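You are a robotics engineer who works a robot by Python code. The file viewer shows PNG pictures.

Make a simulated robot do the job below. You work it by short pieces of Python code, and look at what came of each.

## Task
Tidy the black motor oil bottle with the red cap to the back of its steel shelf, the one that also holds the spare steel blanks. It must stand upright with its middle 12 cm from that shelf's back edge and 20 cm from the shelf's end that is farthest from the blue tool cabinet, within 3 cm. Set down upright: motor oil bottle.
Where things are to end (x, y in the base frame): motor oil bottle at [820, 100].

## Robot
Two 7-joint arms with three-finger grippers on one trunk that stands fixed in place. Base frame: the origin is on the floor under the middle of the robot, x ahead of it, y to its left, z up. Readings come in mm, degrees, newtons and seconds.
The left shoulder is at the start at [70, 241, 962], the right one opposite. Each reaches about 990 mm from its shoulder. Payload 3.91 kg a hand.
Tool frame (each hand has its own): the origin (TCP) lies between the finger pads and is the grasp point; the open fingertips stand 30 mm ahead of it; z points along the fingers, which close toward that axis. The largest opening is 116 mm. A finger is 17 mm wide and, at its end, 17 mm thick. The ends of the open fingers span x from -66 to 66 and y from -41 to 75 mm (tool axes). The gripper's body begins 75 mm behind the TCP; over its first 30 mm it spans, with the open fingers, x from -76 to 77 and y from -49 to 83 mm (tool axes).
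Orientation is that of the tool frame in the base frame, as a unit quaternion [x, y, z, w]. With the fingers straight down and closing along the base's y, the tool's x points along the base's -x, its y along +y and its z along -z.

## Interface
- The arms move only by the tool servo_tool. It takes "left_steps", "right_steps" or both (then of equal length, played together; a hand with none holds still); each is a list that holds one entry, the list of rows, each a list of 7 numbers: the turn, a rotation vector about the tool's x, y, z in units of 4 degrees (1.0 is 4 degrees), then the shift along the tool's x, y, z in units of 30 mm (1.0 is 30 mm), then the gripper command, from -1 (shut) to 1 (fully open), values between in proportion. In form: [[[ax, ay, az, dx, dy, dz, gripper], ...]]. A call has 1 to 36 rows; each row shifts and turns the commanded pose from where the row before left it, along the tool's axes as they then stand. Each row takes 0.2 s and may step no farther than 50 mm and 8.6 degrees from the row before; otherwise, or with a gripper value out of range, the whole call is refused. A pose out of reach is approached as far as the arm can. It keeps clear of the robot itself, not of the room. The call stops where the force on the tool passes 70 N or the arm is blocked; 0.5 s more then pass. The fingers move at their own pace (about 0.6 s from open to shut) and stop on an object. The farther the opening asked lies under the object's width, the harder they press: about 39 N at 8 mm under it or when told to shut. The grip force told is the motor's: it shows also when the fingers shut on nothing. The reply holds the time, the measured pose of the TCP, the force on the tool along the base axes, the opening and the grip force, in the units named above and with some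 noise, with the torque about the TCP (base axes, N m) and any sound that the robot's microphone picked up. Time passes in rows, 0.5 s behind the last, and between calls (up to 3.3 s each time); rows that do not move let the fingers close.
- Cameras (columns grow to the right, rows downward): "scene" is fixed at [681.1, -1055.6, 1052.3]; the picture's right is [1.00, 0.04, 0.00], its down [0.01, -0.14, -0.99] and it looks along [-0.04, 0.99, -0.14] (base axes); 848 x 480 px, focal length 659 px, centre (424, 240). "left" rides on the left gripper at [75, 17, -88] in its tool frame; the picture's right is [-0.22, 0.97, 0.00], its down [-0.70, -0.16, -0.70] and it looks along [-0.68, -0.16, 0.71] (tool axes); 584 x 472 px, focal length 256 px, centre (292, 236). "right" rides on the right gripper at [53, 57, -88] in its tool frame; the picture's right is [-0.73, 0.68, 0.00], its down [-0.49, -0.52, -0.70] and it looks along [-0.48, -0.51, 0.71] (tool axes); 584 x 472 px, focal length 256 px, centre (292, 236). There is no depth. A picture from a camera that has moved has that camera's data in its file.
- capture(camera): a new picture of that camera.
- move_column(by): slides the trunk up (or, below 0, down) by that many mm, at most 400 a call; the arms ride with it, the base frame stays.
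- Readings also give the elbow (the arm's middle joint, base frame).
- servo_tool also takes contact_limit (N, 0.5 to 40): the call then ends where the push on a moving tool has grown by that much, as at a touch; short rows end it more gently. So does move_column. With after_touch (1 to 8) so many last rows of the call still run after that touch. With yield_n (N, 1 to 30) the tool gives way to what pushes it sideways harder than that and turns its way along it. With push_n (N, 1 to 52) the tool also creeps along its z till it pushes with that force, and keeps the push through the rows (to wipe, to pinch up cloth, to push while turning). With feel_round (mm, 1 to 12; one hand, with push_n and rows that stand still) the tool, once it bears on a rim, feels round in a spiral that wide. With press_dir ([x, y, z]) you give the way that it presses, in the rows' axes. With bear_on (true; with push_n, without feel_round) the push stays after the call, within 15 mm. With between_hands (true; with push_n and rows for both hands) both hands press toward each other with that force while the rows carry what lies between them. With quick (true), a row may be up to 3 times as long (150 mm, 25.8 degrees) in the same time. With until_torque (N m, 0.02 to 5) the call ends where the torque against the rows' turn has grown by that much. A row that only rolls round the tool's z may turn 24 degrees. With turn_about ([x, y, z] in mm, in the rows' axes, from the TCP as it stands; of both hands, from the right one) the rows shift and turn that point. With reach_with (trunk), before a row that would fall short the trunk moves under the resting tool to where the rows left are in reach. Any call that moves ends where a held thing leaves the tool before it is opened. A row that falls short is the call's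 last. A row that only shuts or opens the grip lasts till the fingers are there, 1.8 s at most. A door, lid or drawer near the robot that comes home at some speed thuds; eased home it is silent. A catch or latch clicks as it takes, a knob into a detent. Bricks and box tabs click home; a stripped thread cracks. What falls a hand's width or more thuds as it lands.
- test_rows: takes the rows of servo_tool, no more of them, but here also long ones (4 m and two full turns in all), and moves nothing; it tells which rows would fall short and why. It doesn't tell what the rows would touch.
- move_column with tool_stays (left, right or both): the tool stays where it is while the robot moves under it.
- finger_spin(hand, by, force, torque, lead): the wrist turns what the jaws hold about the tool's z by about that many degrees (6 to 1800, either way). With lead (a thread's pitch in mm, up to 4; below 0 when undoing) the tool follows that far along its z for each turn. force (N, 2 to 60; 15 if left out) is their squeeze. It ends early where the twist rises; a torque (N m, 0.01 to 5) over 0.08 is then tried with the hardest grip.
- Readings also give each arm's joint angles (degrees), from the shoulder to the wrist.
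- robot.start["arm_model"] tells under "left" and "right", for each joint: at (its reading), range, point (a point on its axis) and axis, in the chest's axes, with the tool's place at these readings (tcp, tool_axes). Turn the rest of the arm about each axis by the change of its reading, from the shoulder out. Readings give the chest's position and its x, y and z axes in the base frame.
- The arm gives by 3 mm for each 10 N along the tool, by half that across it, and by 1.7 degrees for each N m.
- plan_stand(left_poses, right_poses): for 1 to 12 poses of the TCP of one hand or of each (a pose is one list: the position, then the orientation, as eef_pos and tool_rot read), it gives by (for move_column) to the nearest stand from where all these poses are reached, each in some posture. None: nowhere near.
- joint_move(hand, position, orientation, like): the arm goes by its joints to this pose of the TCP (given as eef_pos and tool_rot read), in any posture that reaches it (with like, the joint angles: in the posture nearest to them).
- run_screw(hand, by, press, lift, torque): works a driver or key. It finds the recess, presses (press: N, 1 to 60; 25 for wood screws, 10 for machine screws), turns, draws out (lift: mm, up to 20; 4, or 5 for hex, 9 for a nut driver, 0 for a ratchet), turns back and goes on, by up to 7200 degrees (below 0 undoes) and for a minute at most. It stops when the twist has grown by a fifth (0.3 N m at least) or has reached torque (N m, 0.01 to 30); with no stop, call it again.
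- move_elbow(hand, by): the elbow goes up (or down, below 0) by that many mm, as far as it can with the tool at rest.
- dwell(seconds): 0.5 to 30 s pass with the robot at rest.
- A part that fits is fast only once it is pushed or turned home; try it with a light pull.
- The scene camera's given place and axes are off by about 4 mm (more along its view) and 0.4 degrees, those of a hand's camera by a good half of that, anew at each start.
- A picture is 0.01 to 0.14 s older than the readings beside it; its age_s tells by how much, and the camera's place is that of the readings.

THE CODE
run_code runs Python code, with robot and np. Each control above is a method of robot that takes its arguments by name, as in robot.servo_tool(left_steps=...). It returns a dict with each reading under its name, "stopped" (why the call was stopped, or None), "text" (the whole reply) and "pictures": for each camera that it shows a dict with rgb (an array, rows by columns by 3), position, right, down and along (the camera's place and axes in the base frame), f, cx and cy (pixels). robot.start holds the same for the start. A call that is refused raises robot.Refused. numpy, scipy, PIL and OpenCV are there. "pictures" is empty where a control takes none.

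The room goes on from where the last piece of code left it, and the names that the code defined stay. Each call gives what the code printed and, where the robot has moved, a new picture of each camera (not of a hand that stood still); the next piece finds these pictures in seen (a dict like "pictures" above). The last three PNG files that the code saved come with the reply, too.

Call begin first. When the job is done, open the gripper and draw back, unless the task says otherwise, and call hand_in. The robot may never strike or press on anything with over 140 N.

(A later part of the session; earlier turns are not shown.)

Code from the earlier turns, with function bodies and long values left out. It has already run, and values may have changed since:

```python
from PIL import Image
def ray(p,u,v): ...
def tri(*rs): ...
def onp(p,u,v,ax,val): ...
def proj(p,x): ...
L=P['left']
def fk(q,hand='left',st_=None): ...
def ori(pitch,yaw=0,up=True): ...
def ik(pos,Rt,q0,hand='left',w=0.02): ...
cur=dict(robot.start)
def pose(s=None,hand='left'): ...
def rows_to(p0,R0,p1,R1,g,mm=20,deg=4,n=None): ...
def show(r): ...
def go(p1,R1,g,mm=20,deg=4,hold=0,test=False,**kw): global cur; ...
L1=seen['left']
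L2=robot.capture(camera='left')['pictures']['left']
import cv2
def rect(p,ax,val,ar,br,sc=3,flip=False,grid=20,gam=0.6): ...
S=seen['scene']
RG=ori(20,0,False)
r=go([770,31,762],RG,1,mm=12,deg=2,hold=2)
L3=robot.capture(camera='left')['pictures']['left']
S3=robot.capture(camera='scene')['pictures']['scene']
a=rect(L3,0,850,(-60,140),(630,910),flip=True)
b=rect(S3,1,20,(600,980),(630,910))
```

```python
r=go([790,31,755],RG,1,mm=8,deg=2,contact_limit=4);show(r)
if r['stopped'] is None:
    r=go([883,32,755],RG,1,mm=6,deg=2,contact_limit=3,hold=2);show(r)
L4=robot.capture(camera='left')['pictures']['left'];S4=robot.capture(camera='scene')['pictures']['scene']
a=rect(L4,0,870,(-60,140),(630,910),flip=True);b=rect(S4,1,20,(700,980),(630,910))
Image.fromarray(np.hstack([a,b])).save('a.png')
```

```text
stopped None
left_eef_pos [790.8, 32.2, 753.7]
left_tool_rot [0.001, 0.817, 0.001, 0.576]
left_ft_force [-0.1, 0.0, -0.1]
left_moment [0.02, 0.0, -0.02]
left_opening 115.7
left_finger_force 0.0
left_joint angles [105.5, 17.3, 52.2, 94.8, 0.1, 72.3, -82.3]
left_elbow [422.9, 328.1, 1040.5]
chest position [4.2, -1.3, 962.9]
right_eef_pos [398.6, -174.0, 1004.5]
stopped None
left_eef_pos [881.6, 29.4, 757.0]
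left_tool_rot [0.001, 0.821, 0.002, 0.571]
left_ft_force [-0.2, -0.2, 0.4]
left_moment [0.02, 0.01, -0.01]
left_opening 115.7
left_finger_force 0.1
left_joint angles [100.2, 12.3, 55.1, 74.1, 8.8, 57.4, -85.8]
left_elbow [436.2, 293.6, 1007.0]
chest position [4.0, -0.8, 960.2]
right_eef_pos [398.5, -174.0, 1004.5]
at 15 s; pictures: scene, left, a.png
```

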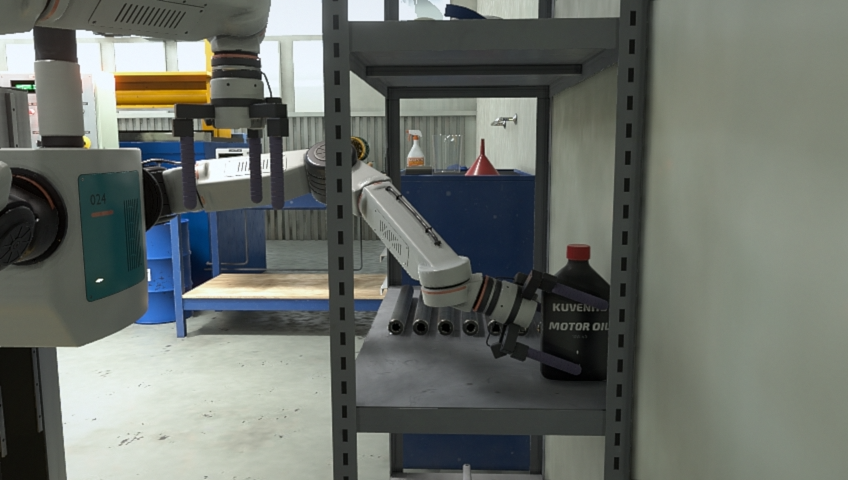

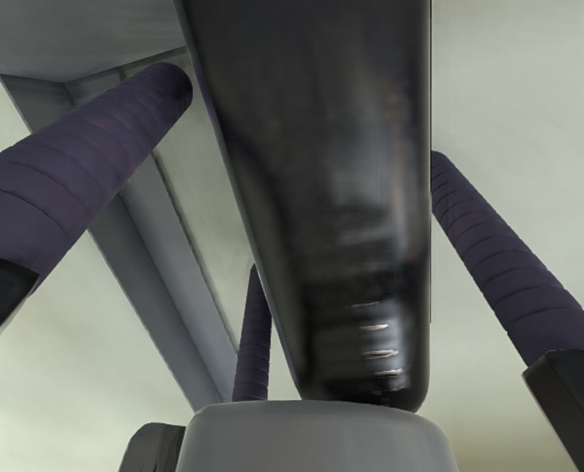

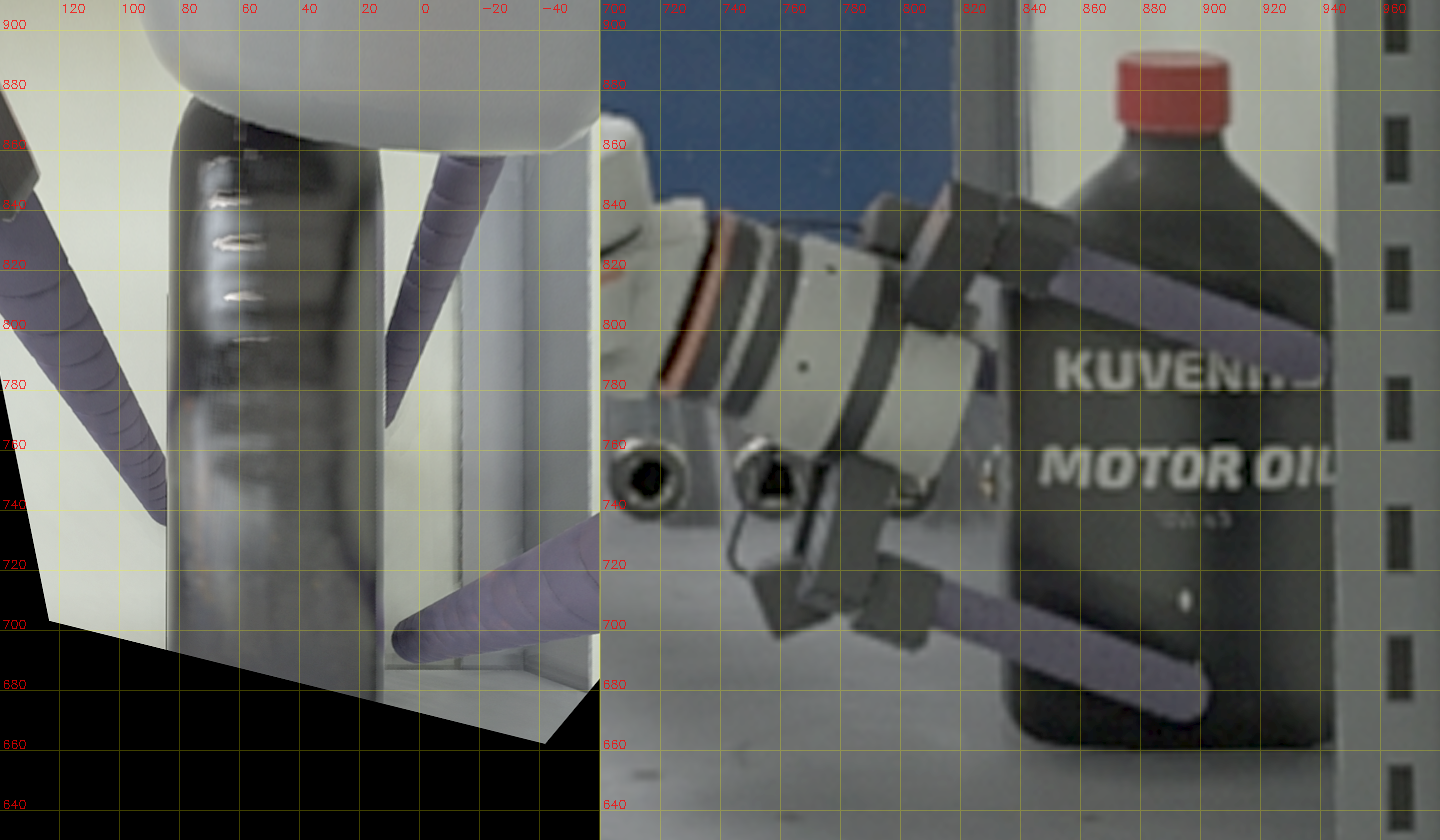

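```python
def rel(d,g,mm=6,hold=0,**kw):
    p0,R0=pose();return go(p0+np.array(d,float),R0,g,mm=mm,hold=hold,**kw)
def grip(ops,hold=2):
    global cur
    rows=[[0,0,0,0,0,0,float(o/58-1)] for o in ops];rows+=[rows[-1]]*hold
    cur=robot.servo_tool(left_steps=[rows]);return cur
r=rel([0,3.5,-2],1,mm=2,hold=1);show(r)
r=grip([108,100,96,92]);show(r)
r=grip([88,84,80]);show(r)
```

```text
stopped None
left_eef_pos [881.8, 33.8, 754.7]
left_tool_rot [0.001, 0.821, 0.002, 0.571]
left_ft_force [0.6, -0.1, 0.0]
left_moment [0.05, -0.06, -0.02]
left_opening 115.7
left_finger_force 0.0
left_joint angles [100.2, 12.7, 54.9, 74.4, 8.4, 57.3, -85.5]
left_elbow [432.0, 295.7, 1008.7]
chest position [4.0, -0.8, 960.2]
right_eef_pos [398.6, -174.1, 1004.5]
stopped None
left_eef_pos [882.1, 34.2, 754.5]
left_tool_rot [0.0, 0.82, -0.001, 0.573]
left_ft_force [0.2, -0.7, 0.5]
left_moment [0.02, 0.01, -0.01]
left_opening 91.7
left_finger_force 0.0
left_joint angles [100.1, 12.8, 54.9, 74.4, 8.0, 57.2, -85.0]
left_elbow [432.0, 295.7, 1008.7]
chest position [4.0, -0.8, 960.2]
right_eef_pos [398.6, -174.0, 1004.5]
stopped None
left_eef_pos [882.0, 33.6, 754.8]
left_tool_rot [0.002, 0.821, 0.001, 0.571]
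left_ft_force [0.3, -2.1, 1.6]
left_moment [-0.01, -0.01, -0.03]
left_opening 81.6
left_finger_force 6.3
left_joint angles [98.6, 13.3, 56.6, 74.1, 7.0, 57.6, -86.5]
left_elbow [434.8, 300.5, 1005.8]
chest position [4.0, -0.9, 966.8]
right_eef_pos [398.6, -174.3, 1004.5]
at 19 s; pictures: scene, left
```

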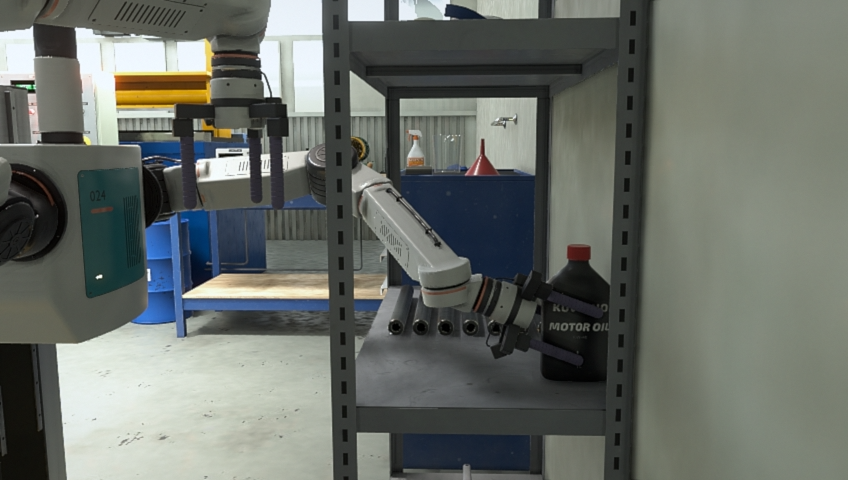

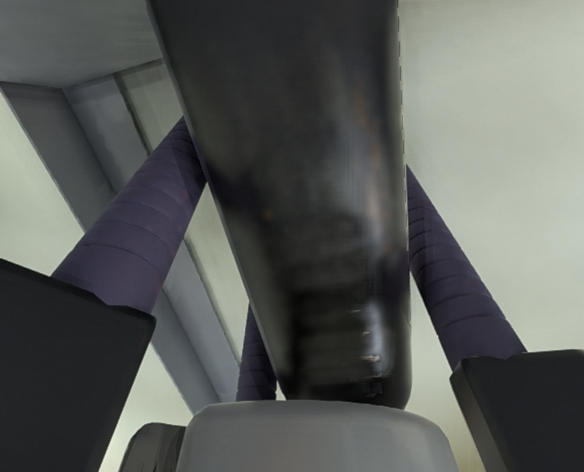

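```python
r=rel([0,-1,0],80/58-1,mm=2);
r=grip([77,74,71],hold=3);show(r)
G=71/58-1
p_grasp,R_grasp=pose()
r=rel([-3,0,20],G,mm=3,hold=3);show(r)
S5=robot.capture(camera='scene')['pictures']['scene']
Image.fromarray(rect(S5,1,20,(700,980),(630,930))).save('a.png')
```

```text
stopped None
left_eef_pos [881.9, 33.8, 754.7]
left_tool_rot [0.003, 0.821, 0.001, 0.571]
left_ft_force [0.5, -1.0, 0.3]
left_moment [0.11, 0.0, -0.01]
left_opening 81.2
left_finger_force 37.6
left_joint angles [98.7, 13.3, 56.5, 74.1, 7.1, 57.5, -86.5]
left_elbow [434.8, 300.5, 1005.8]
chest position [3.9, -0.8, 966.7]
right_eef_pos [398.6, -174.2, 1004.5]
stopped None
left_eef_pos [878.2, 33.1, 774.4]
left_tool_rot [0.002, 0.82, 0.0, 0.572]
left_ft_force [-1.0, -0.9, 0.1]
left_moment [0.03, -0.01, 0.05]
left_opening 81.5
left_finger_force 38.9
left_joint angles [101.0, 13.9, 56.4, 76.0, 8.6, 58.2, -87.4]
left_elbow [429.5, 305.3, 1019.1]
chest position [3.9, -0.8, 966.8]
right_eef_pos [398.6, -174.1, 1004.5]
at 23 s; pictures: scene, left, a.png
```

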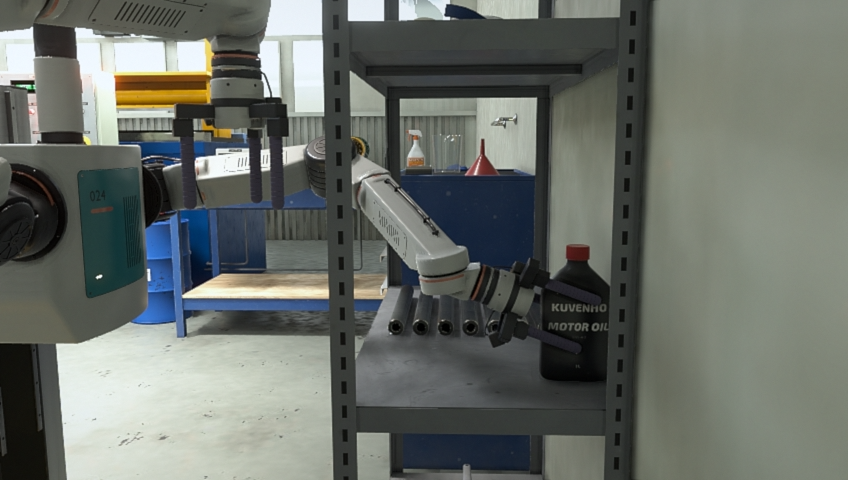

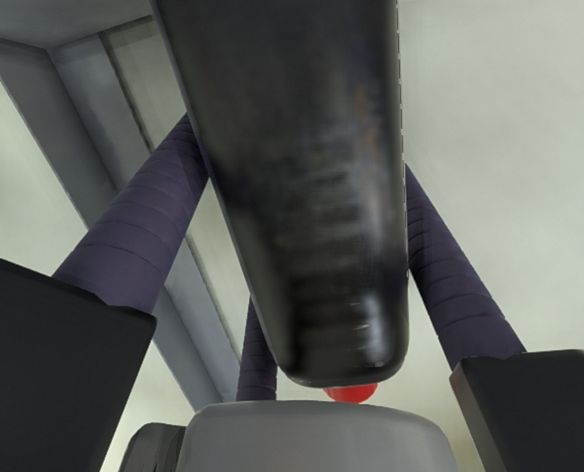

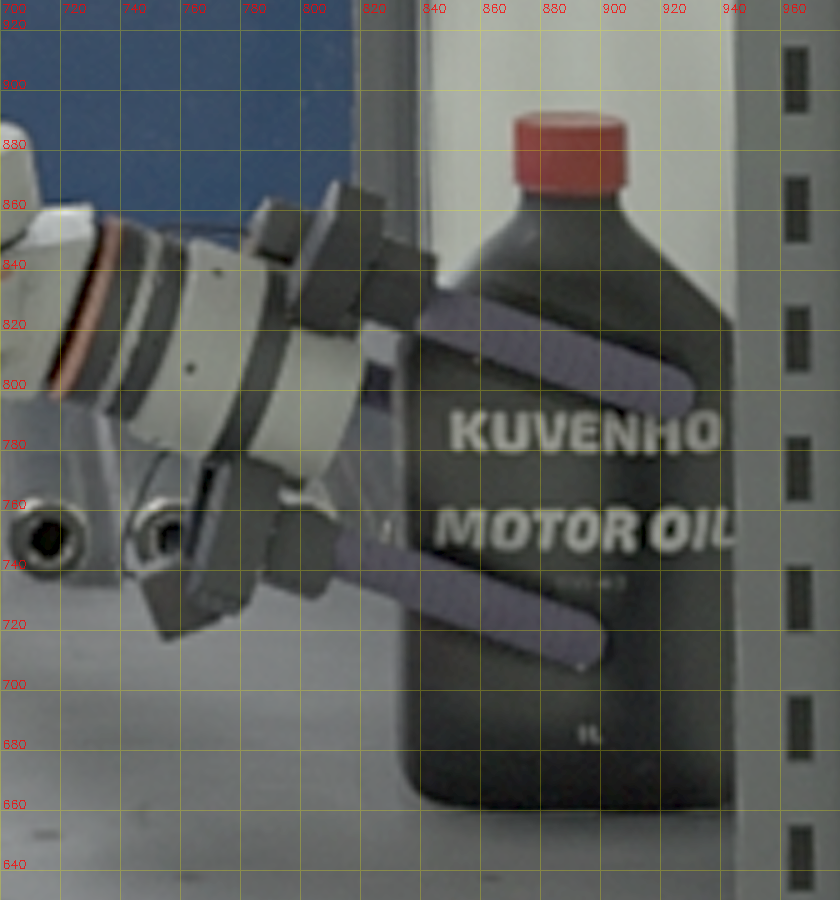

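```python
print(r['text'])
r=robot.dwell(seconds=1.5);cur=r;print(r['text'])
Image.fromarray(robot.capture(camera='left')['pictures']['left']['rgb']).rotate(180).resize((1168,944),Image.LANCZOS).point(lambda v:255*(v/255)**0.6).save('a.png')
```

```text
clock: 23.2
left_eef_pos: [878.2, 33.1, 774.4]
left_tool_rot: [0.002, 0.82, 0.0, 0.572]
left_ft_force: [-1.0, -0.9, 0.1]
left_mean force: [-1.03, -0.89, -0.02]
left_moment: [0.03, -0.01, 0.05]
left_opening: 81.5
left_finger_force: 38.9
left_joint angles: [101.0, 13.9, 56.4, 76.0, 8.6, 58.2, -87.4]
left_elbow: [429.5, 305.3, 1019.1]
right_eef_pos: [398.6, -174.1, 1004.5]
right_tool_rot: [0.0, 1.0, 0.001, 0.0]
right_ft_force: [-0.2, 0.2, -0.4]
right_mean force: [0.14, 0.35, 0.08]
right_moment: [0.01, 0.0, -0.01]
right_opening: 116.1
right_finger_force: 0.1
right_joint angles: [153.5, 50.7, 63.1, 122.3, 97.2, 113.4, -154.2]
right_elbow: [197.6, -508.6, 1189.0]
left joints allow a turn about the tool's z of: [140.0, -330.0]
trunk travel left (down, up): [-504.0, 336.0]
chest position: [3.9, -0.8, 966.8]
chest axes: [[1.0, 0.0, -0.0039], [0.0, 1.0, 0.0009], [0.0039, -0.0009, 1.0]]
clock: 24.7
left_eef_pos: [878.3, 33.2, 774.4]
left_tool_rot: [0.002, 0.82, 0.0, 0.572]
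left_ft_force: [-2.2, 0.5, 1.5]
left_mean force: [-0.73, -0.43, 1.28]
left_moment: [0.18, 0.32, 0.04]
left_opening: 81.5
left_finger_force: 38.5
left_joint angles: [101.0, 13.9, 56.4, 76.0, 8.6, 58.2, -87.4]
left_elbow: [431.5, 305.6, 1015.3]
right_eef_pos: [398.6, -174.1, 1004.5]
right_tool_rot: [0.0, 1.0, 0.001, 0.0]
right_ft_force: [0.1, 0.5, -1.3]
right_mean force: [0.36, -0.01, -0.21]
right_moment: [-0.02, 0.0, 0.0]
right_opening: 116.1
right_finger_force: 0.1
right_joint angles: [153.5, 50.7, 63.1, 122.3, 97.2, 113.4, -154.2]
right_elbow: [197.6, -508.6, 1189.0]
trunk travel left (down, up): [-504.0, 336.0]
chest position: [3.8, -0.8, 966.7]
chest axes: [[1.0, 0.0, -0.0038], [0.0, 1.0, 0.0009], [0.0038, -0.0009, 1.0]]
at 25 s; pictures: scene, a.png
```

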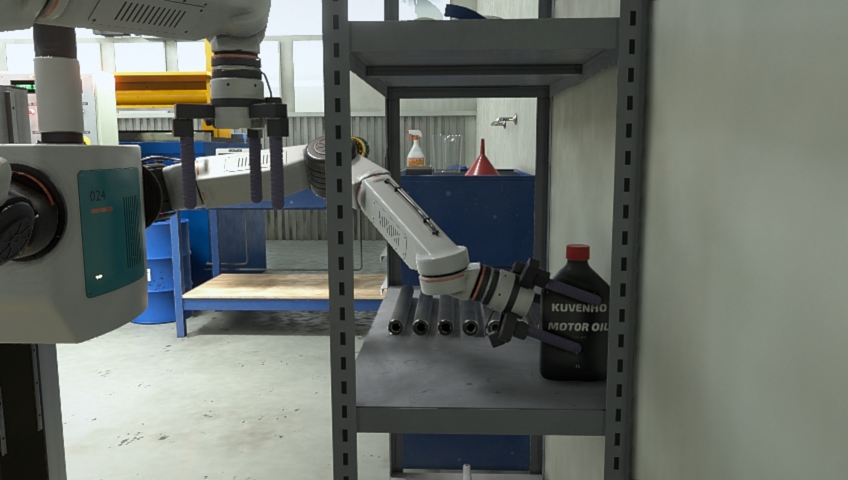

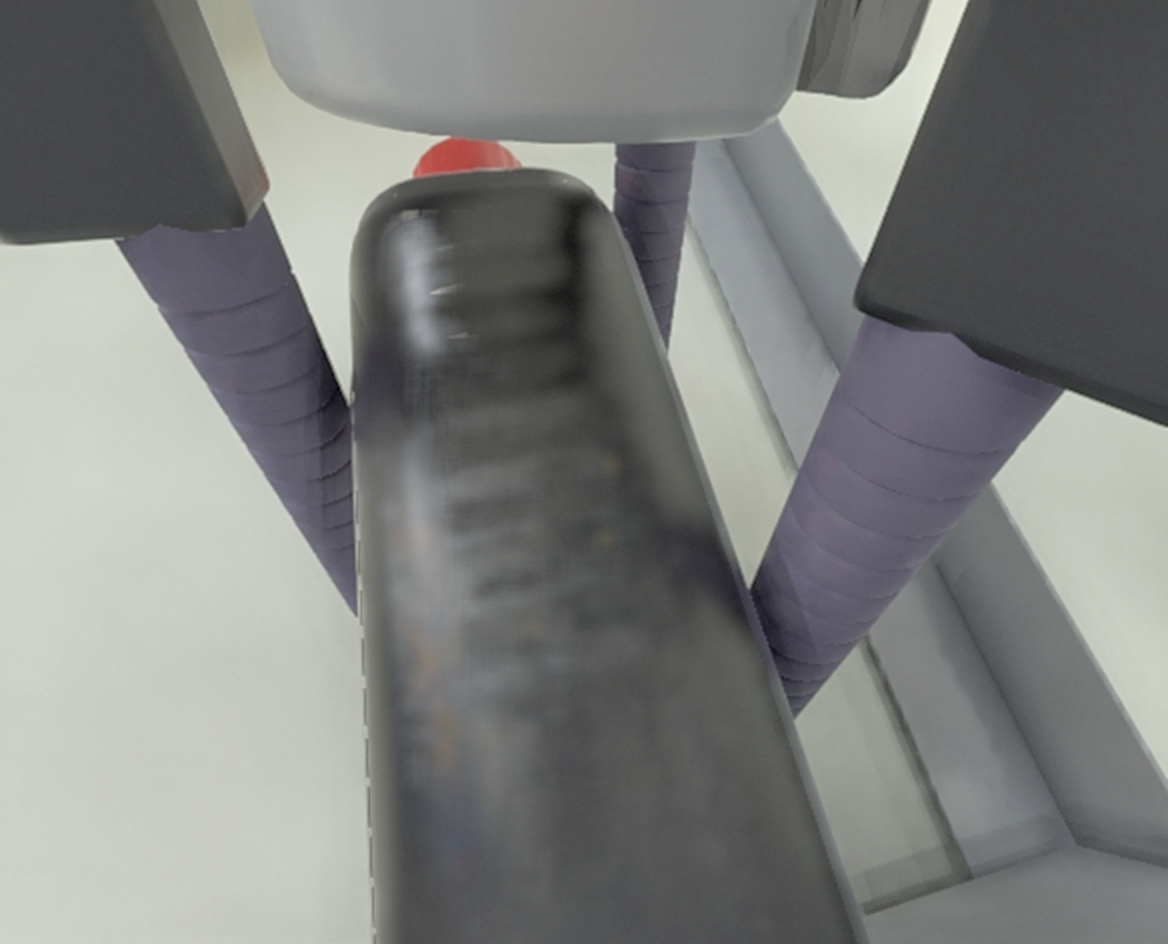

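```python
def brief(r):
    print(r['stopped'],'| t',r['clock'],'pos',r['left_eef_pos'],'F',r['left_ft_force'],'mean',r.get('left_mean force'),'M',r['left_moment'],'open',r['left_opening'],r['left_finger_force'])
for i in range(3):
    r=rel([0,0,-6],G,mm=2,contact_limit=2.5);brief(r)
    if r['stopped']:print(r['text'][:400]);break
S6=robot.capture(camera='scene')['pictures']['scene']
Image.fromarray(rect(S6,1,20,(700,980),(630,930))).save('a.png')
```

```text
stopped in row 2 (left hand): the force on the tool changed by as much as was asked; the commanded pose now lies on the row's line, as far along as the tool got | t 25.6 pos [878.2, 33.2, 774.4] F [0.5, 0.9, 1.1] mean None M [0.14, 0.09, -0.05] open 81.5 38.1
clock: 25.6
left_eef_pos: [878.2, 33.2, 774.4]
left_tool_rot: [0.002, 0.82, 0.001, 0.573]
left_ft_force: [0.5, 0.9, 1.1]
left_moment: [0.14, 0.09, -0.05]
left_opening: 81.5
left_finger_force: 38.1
left_joint angles: [101.0, 13.9, 56.4, 76.1, 8.6, 58.2, -87.3]
left_elbow: [435.3, 304.4, 1019.3]
right_eef_pos: [398.6, -174.2, 1004.5]
right_tool_rot: [0.0, 1.0, 0.001, 0.0]
right_ft_force: [-1.0, -0.6
at 26 s; pictures: scene, a.png
```

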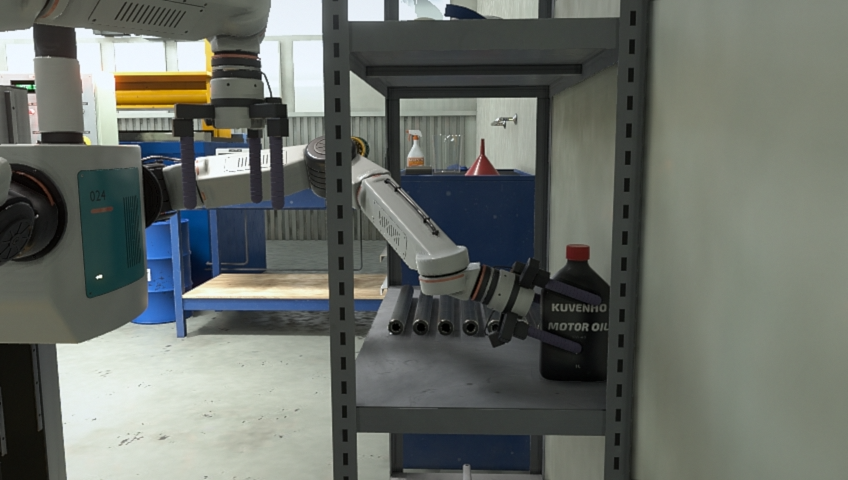

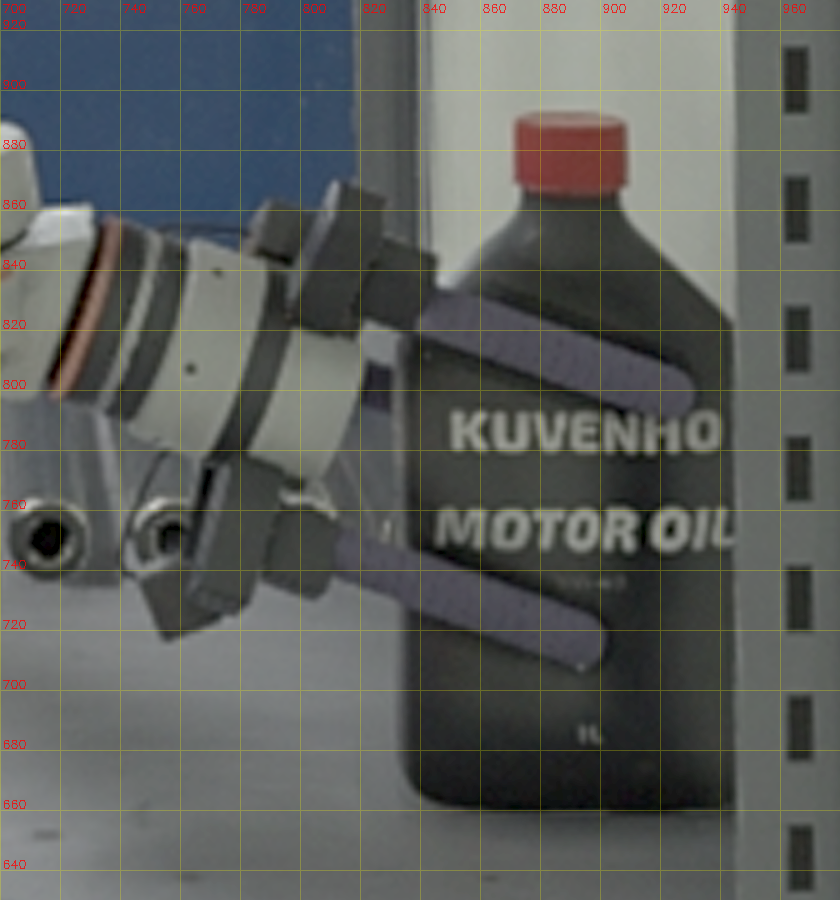

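```python
for lim in (5,8,12):
    r=rel([0,0,-8],G,mm=2,contact_limit=lim);brief(r)
    if r['stopped'] is None:break
S6=robot.capture(camera='scene')['pictures']['scene']
Image.fromarray(rect(S6,1,20,(700,980),(630,930))).save('a.png')
```

```text
stopped in row 3 (left hand): the force on the tool changed by as much as was asked; the commanded pose now lies on the row's line, as far along as the tool got | t 26.8 pos [878.1, 33.3, 774.4] F [2.3, -0.7, 0.9] mean None M [-0.03, -0.31, 0.01] open 81.5 38.2
stopped in row 4 (left hand): the force on the tool changed by as much as was asked; the commanded pose now lies on the row's line, as far along as the tool got | t 28.1 pos [878.7, 33.3, 774.4] F [0.2, 1.7, 0.9] mean None M [0.06, -0.25, 0.04] open 81.5 38.3
stopped in row 4 (left hand): the force on the tool changed by as much as was asked; the commanded pose now lies on the row's line, as far along as the tool got | t 29.6 pos [878.5, 33.2, 774.4] F [1.7, -0.6, 2.1] mean None M [-0.03, 0.09, -0.05] open 81.5 38.8
at 30 s; pictures: scene, a.png
```

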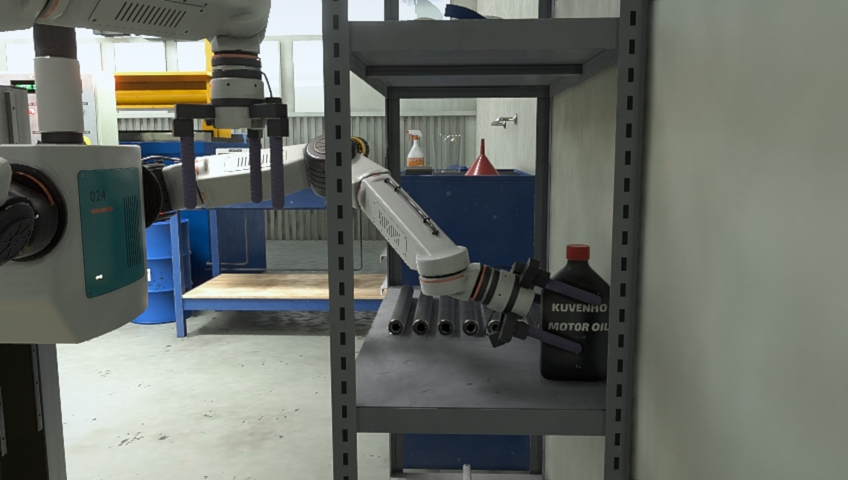

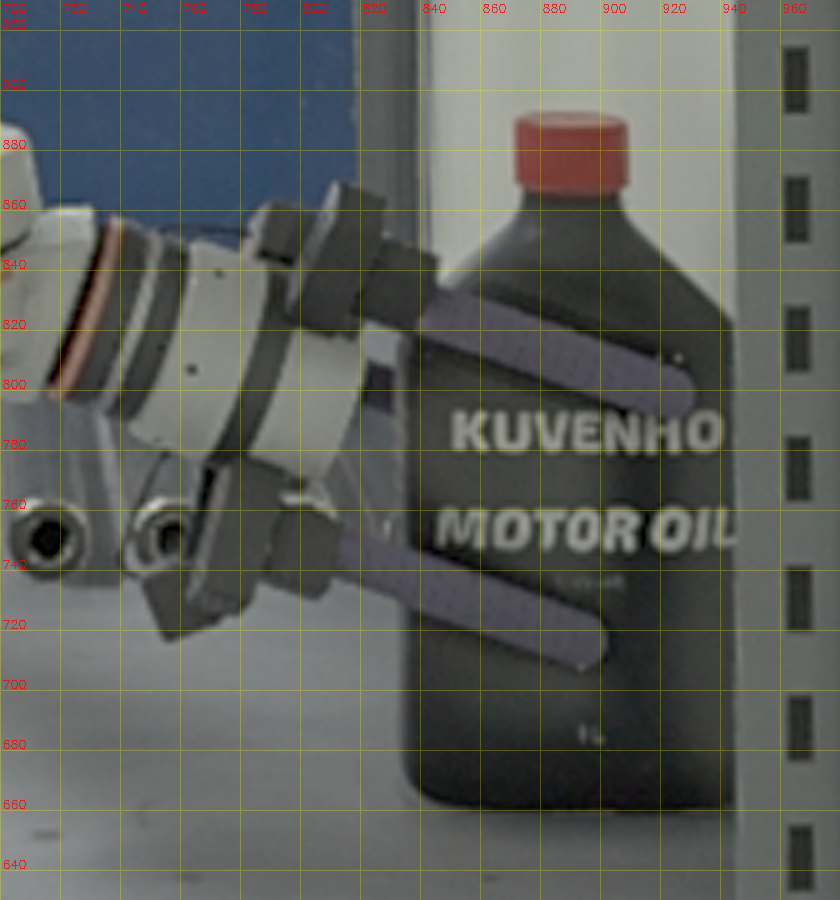

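```python
r=grip([80,86,94,102],hold=1);brief(r)
r=rel([3,0,-20],102/58-1,mm=4,hold=2,contact_limit=4);brief(r)
r=grip([94,88,84,80,76,70,60],hold=3);brief(r)
G=60/58-1
p_grasp,R_grasp=pose()
for i in range(3):
    r=rel([0,0,3],G,mm=1,hold=3);brief(r)
S6=robot.capture(camera='scene')['pictures']['scene']
Image.fromarray(rect(S6,1,20,(700,980),(630,930))).save('a.png')
```

```text
None | t 31.1 pos [878.5, 34.5, 772.8] F [-0.5, -0.2, -0.5] mean [0.04, -0.06, 0.26] M [0.02, 0.03, 0.01] open 101.7 0.1
None | t 33.0 pos [880.9, 32.8, 753.9] F [0.2, 0.3, -0.7] mean [-0.27, 0.09, -0.14] M [0.02, -0.02, -0.01] open 101.7 0.1
None | t 35.6 pos [880.0, 32.7, 754.0] F [1.1, 0.0, -0.3] mean [0.13, 0.01, 0.35] M [0.1, -0.35, 0.01] open 81.2 37.6
None | t 36.9 pos [880.3, 33.2, 754.4] F [-0.8, 0.7, -8.9] mean [0.23, -0.08, -7.29] M [-0.12, 0.07, -0.01] open 81.2 38.1
None | t 38.2 pos [882.7, 34.2, 758.3] F [-0.2, 0.0, -8.9] mean [0.09, 0.34, -8.04] M [-0.13, 0.07, -0.03] open 81.2 38.7
None | t 40.1 pos [882.8, 33.2, 760.4] F [-0.6, 0.5, -7.9] mean [-0.29, 0.04, -8.28] M [-0.1, 0.07, 0.02] open 81.2 37.7
at 40 s; pictures: scene, left, a.png
```

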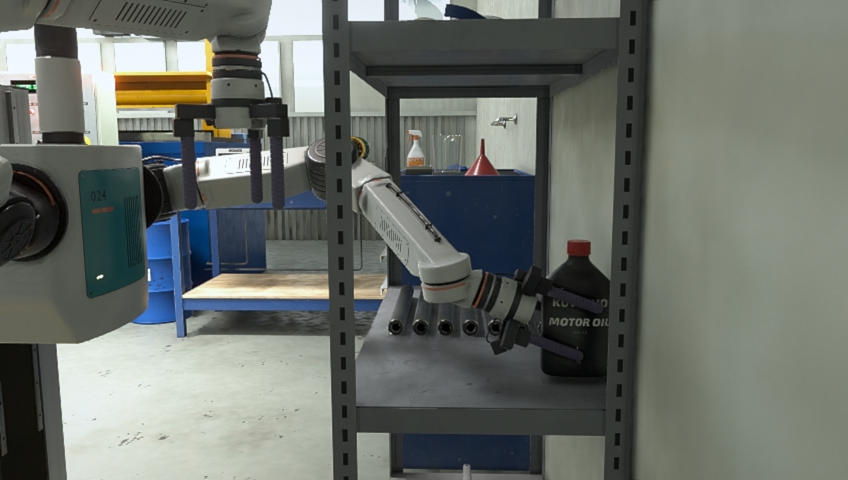

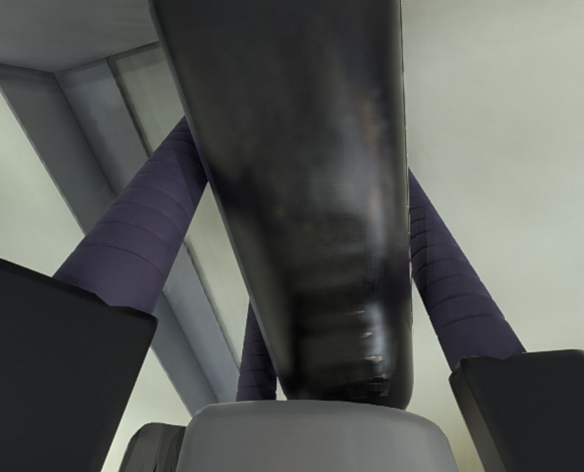

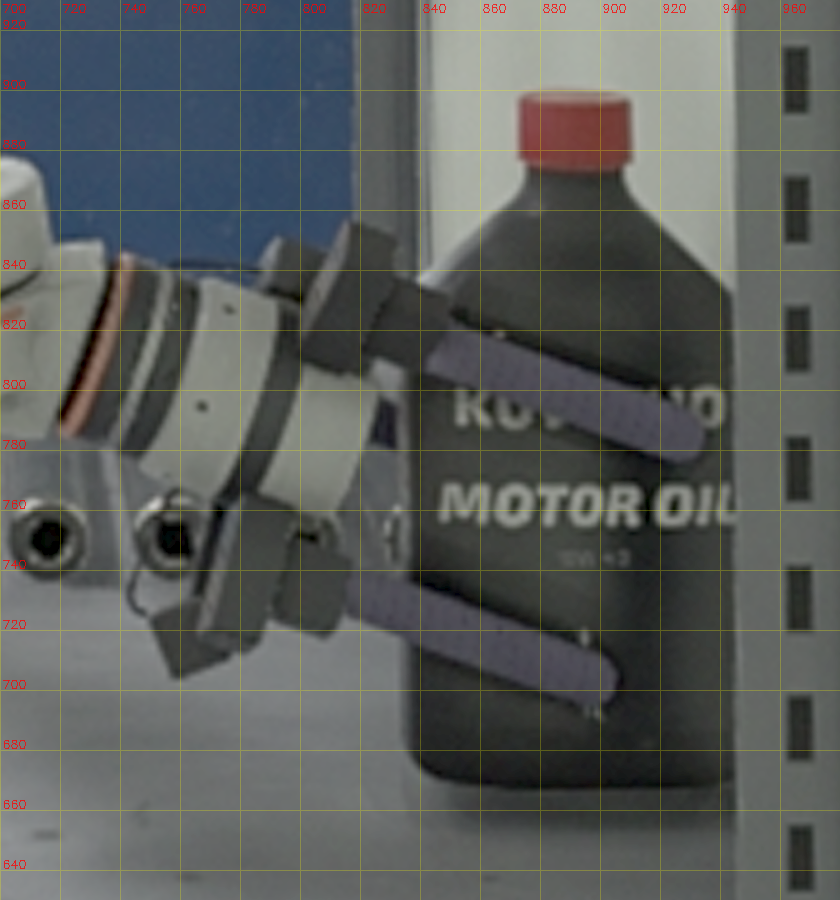

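```python
r=rel([-35,12,3],G,mm=4,hold=3);brief(r)
if r['stopped'] is None and r['left_mean force'][2]<-6:
    p0,R0=pose()
    r=go([812.5,87.5,p0[2]],R0,G,mm=4,hold=3);brief(r)
print(r['left_tool_rot'],r['left_elbow'])
S7=robot.capture(camera='scene')['pictures']['scene']
Image.fromarray(rect(S7,1,100,(660,960),(630,930))).save('a.png')
```

```text
None | t 42.8 pos [847.7, 46.0, 766.0] F [-0.1, -0.4, -8.1] mean [-0.14, -0.23, -8.57] M [-0.12, 0.05, 0.02] open 81.2 37.1
None | t 46.3 pos [811.0, 87.1, 765.9] F [0.3, 0.1, -7.7] mean [-0.07, -0.23, -8.29] M [-0.09, 0.05, 0.02] open 81.2 37.8
[0.0, 0.821, -0.002, 0.571] [408.6, 369.5, 1046.9]
at 46 s; pictures: scene, left, a.png
```

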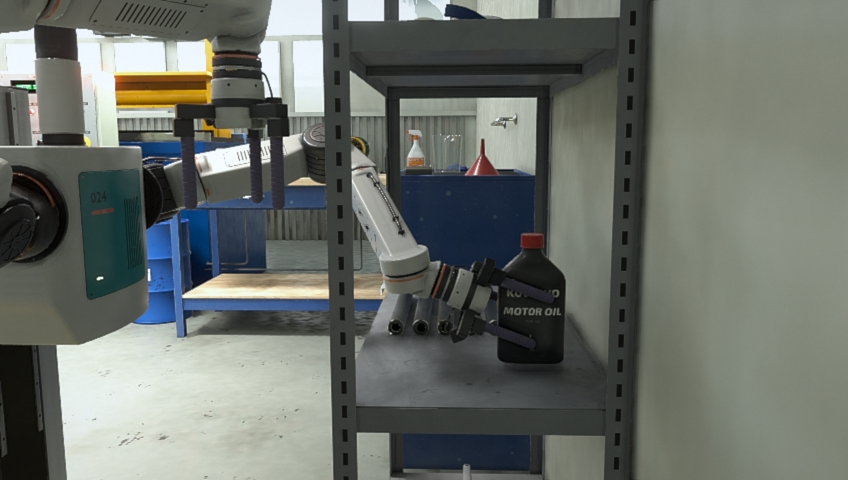

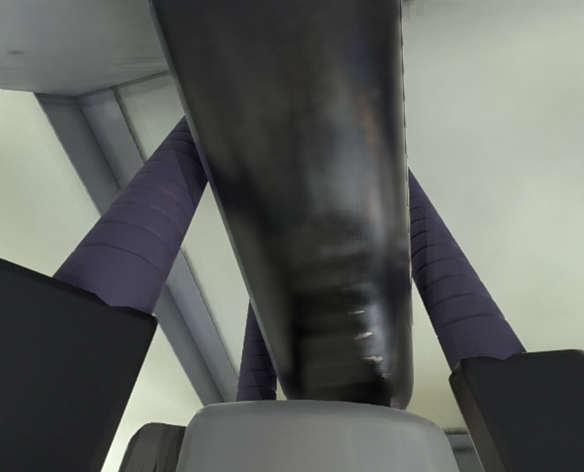

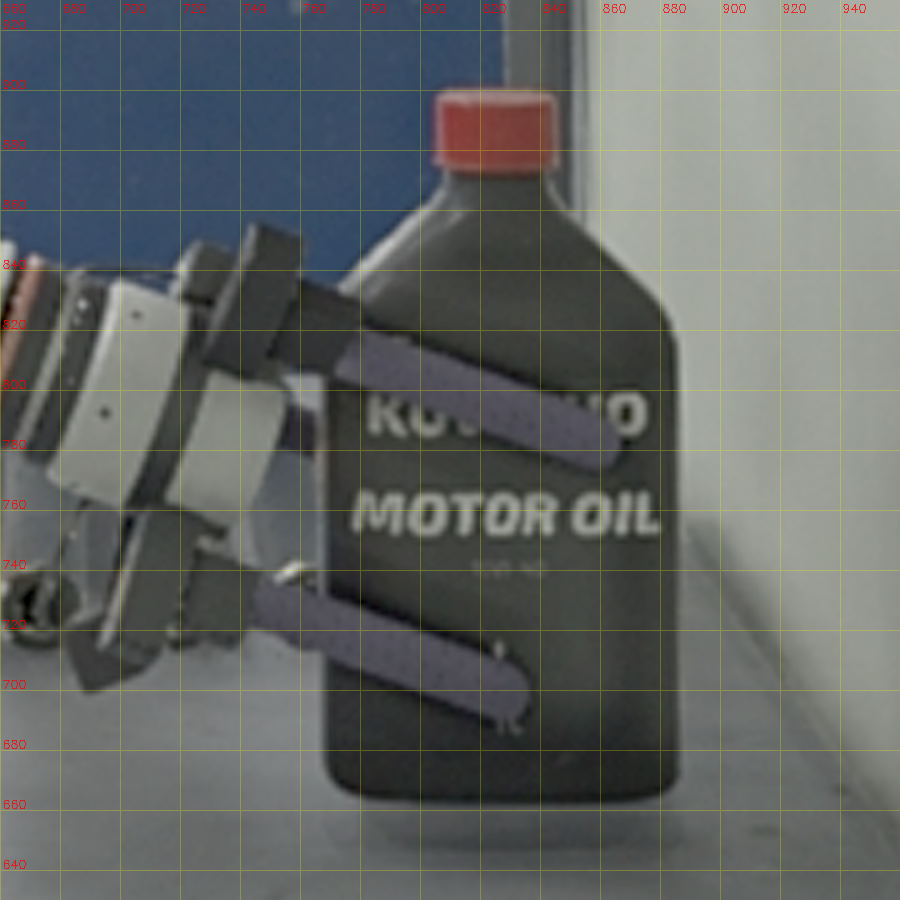

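```python
r=rel([1,0,-16],G,mm=1,contact_limit=8);brief(r)
r=robot.dwell(seconds=0.8);cur=r;brief(r)
```

```text
stopped in row 16 (left hand): the force on the tool changed by as much as was asked; the commanded pose now lies on the row's line, as far along as the tool got | t 50.1 pos [811.4, 88.4, 753.7] F [-0.6, -0.4, -4.8] mean None M [-0.06, -0.01, -0.04] open 81.2 37.8
None | t 50.9 pos [811.6, 88.7, 753.7] F [-0.5, -0.2, -6.1] mean [-0.34, -0.35, -5.46] M [-0.06, 0.05, -0.02] open 81.2 37.4
at 51 s; pictures: scene, left
```

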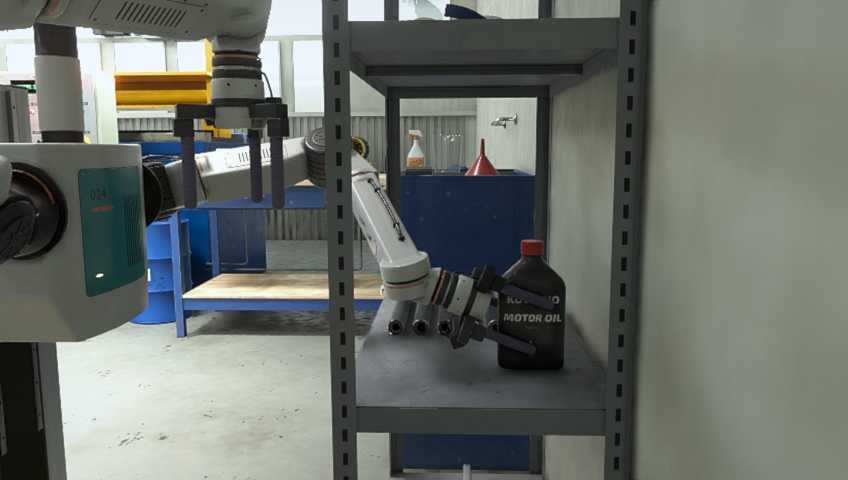

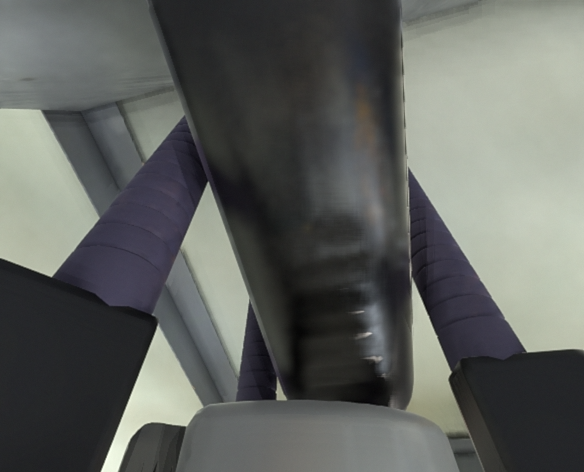

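```python
r=rel([0,0,-1],G,mm=0.5,hold=3);brief(r)
r=grip([74,78,81,84,88,94,102,110,116],hold=2);brief(r)
```

```text
None | t 52.0 pos [811.6, 88.3, 753.6] F [1.8, 0.3, -3.9] mean [0.66, 0.22, -4.55] M [0.04, 0.03, -0.04] open 81.2 37.5
None | t 56.4 pos [811.3, 88.3, 752.5] F [-0.1, 0.8, 0.5] mean [0.34, 0.04, -0.17] M [0.0, 0.01, 0.0] open 116.0 0.1
at 56 s; pictures: scene, left
```

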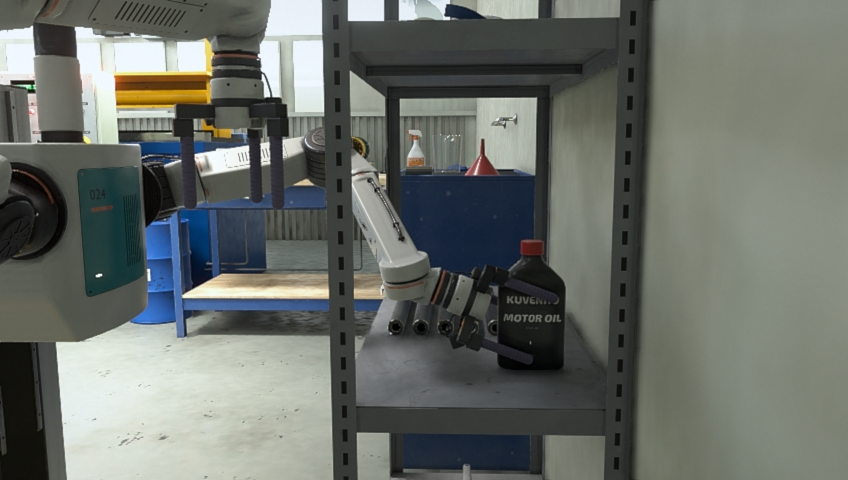

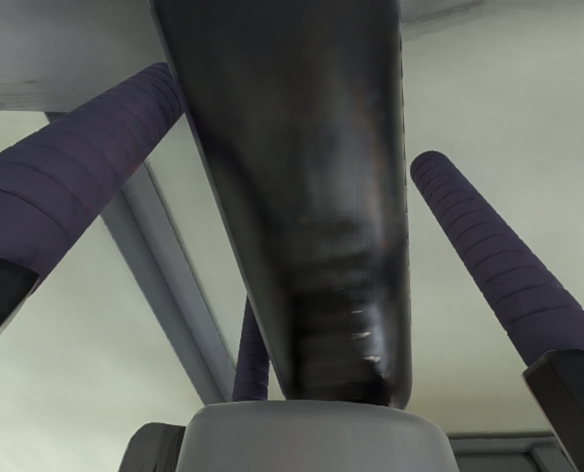

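```python
r=rel([-2,-2.5,2],1,mm=3);brief(r)
r=rel([-115,0,12],1,mm=6,hold=1,contact_limit=3);brief(r)
if r['stopped'] is None:
    L8=robot.capture(camera='left')['pictures']['left']
    r=go([610,100,830],ori(38,0,False),1,mm=12,deg=2.5,hold=2);show(r)
    L9=robot.capture(camera='left')['pictures']['left']
```

```text
None | t 57.1 pos [810.4, 85.5, 754.9] F [0.6, -0.7, -0.3] mean None M [0.01, -0.03, 0.02] open 116.0 0.1
None | t 62.1 pos [695.2, 84.3, 765.3] F [0.6, -0.3, 0.2] mean None M [0.0, 0.01, -0.01] open 116.0 0.0
stopped None
left_eef_pos [610.2, 101.6, 829.6]
left_tool_rot [0.0, 0.898, -0.001, 0.441]
left_ft_force [-0.3, 1.0, 0.0]
left_moment [0.0, 0.0, -0.01]
left_opening 116.0
left_finger_force 0.1
left_joint angles [125.4, 37.4, 54.3, 129.2, 24.7, 78.5, -96.5]
left_elbow [332.9, 447.2, 1131.9]
chest position [2.4, 0.9, 968.2]
right_eef_pos [399.8, -175.0, 1004.1]
at 65 s; pictures: scene, left
```

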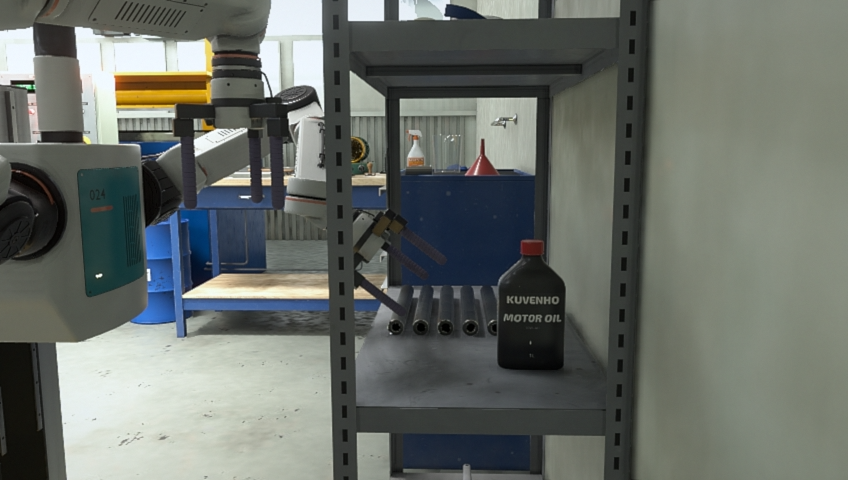

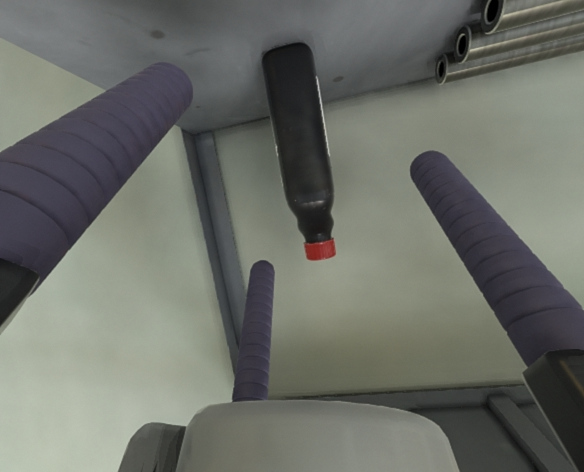

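```python
r=go([440,220,920],ori(62,0,False),1,mm=15,deg=3,hold=2);show(r)
L10=robot.capture(camera='left')['pictures']['left'];S10=robot.capture(camera='scene')['pictures']['scene']
def cap(p,box):
    im=p['rgb'].astype(int);m=(im[...,0]>1.8*im[...,1])&(im[...,0]>60)
    mm=np.zeros_like(m);mm[box[1]:box[3],box[0]:box[2]]=True
    v,u=np.nonzero(m&mm);return u.mean()+.5,v.mean()+.5
cs=cap(S10,(510,230,555,262));c9=cap(L9,(295,230,345,270))
print('cap',tri(ray(S10,*cs),ray(L9,*c9)))
Image.fromarray(np.hstack([rect(q,2,665,(740,980),(-130,220),sc=2.5) for q in (L9,L10)])).save('a.png')
```

```text
stopped None
left_eef_pos [438.9, 217.9, 920.4]
left_tool_rot [0.0, 0.97, 0.003, 0.243]
left_ft_force [-0.4, 0.3, -0.5]
left_moment [-0.01, 0.0, -0.03]
left_opening 116.0
left_finger_force 0.0
left_joint angles [153.2, 67.1, 55.9, 143.3, 68.2, 94.6, -137.0]
left_elbow [159.0, 570.8, 1112.6]
chest position [2.3, 0.4, 967.9]
right_eef_pos [399.1, -173.8, 1003.7]
cap (array([823.6,  96.7, 878.7]), [5.4, 5.4])
at 69 s; pictures: scene, left, a.png
```

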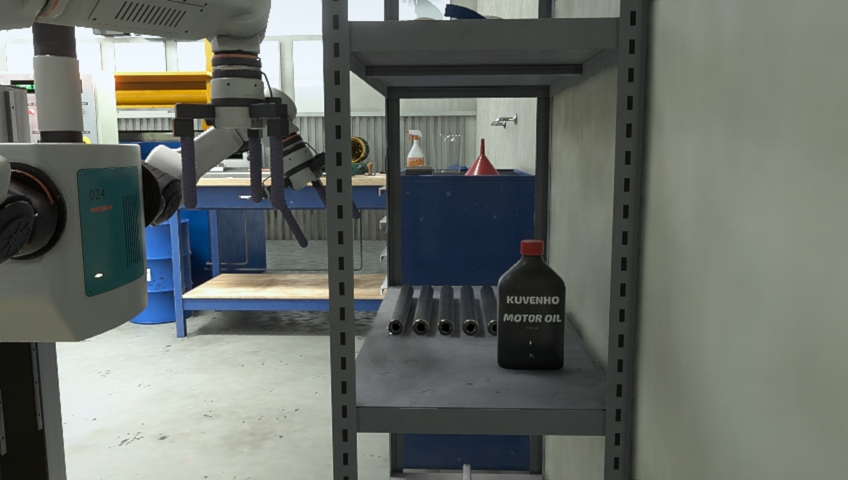

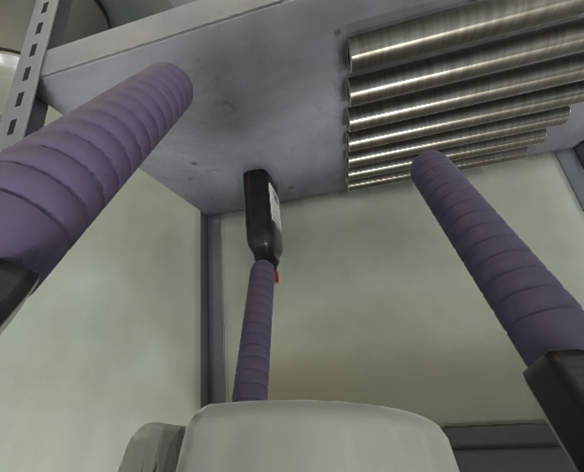

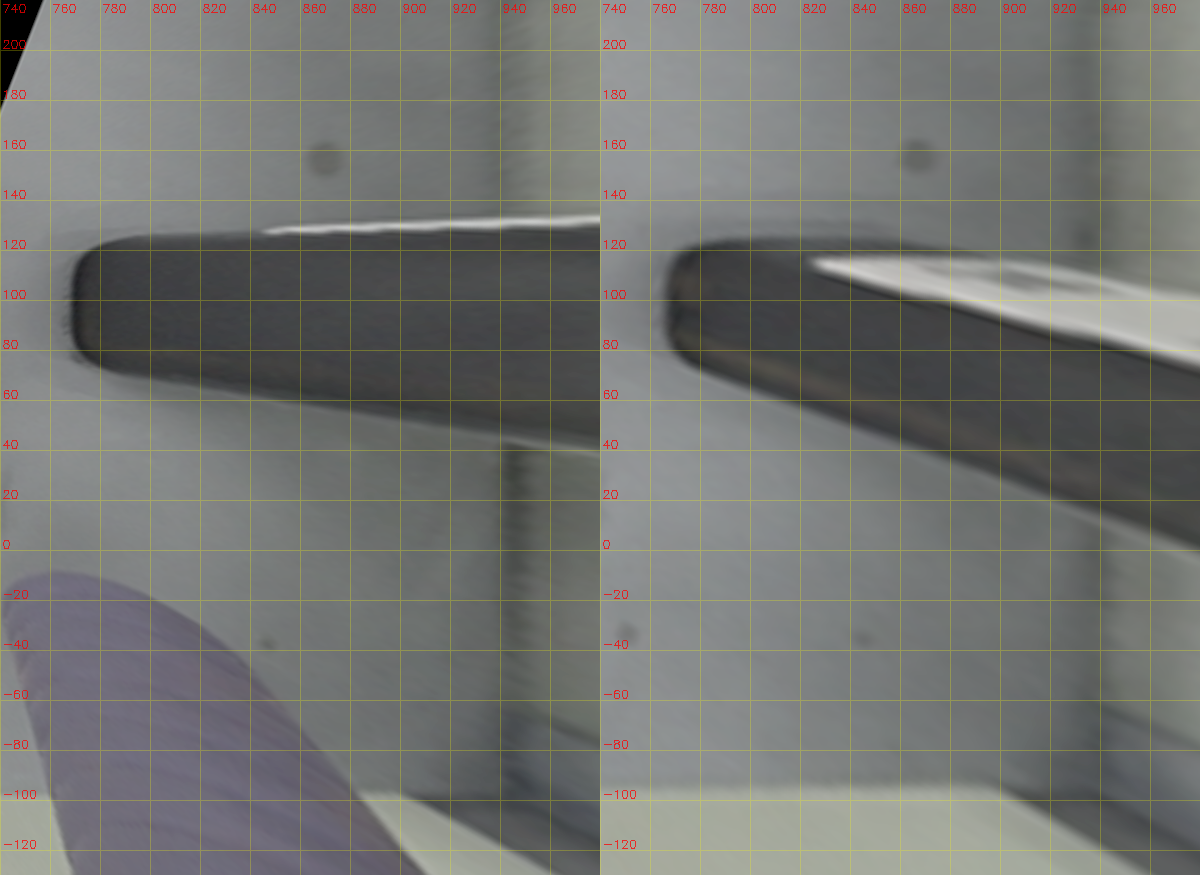

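Request:
hand_in()

```text
Handed in.
```

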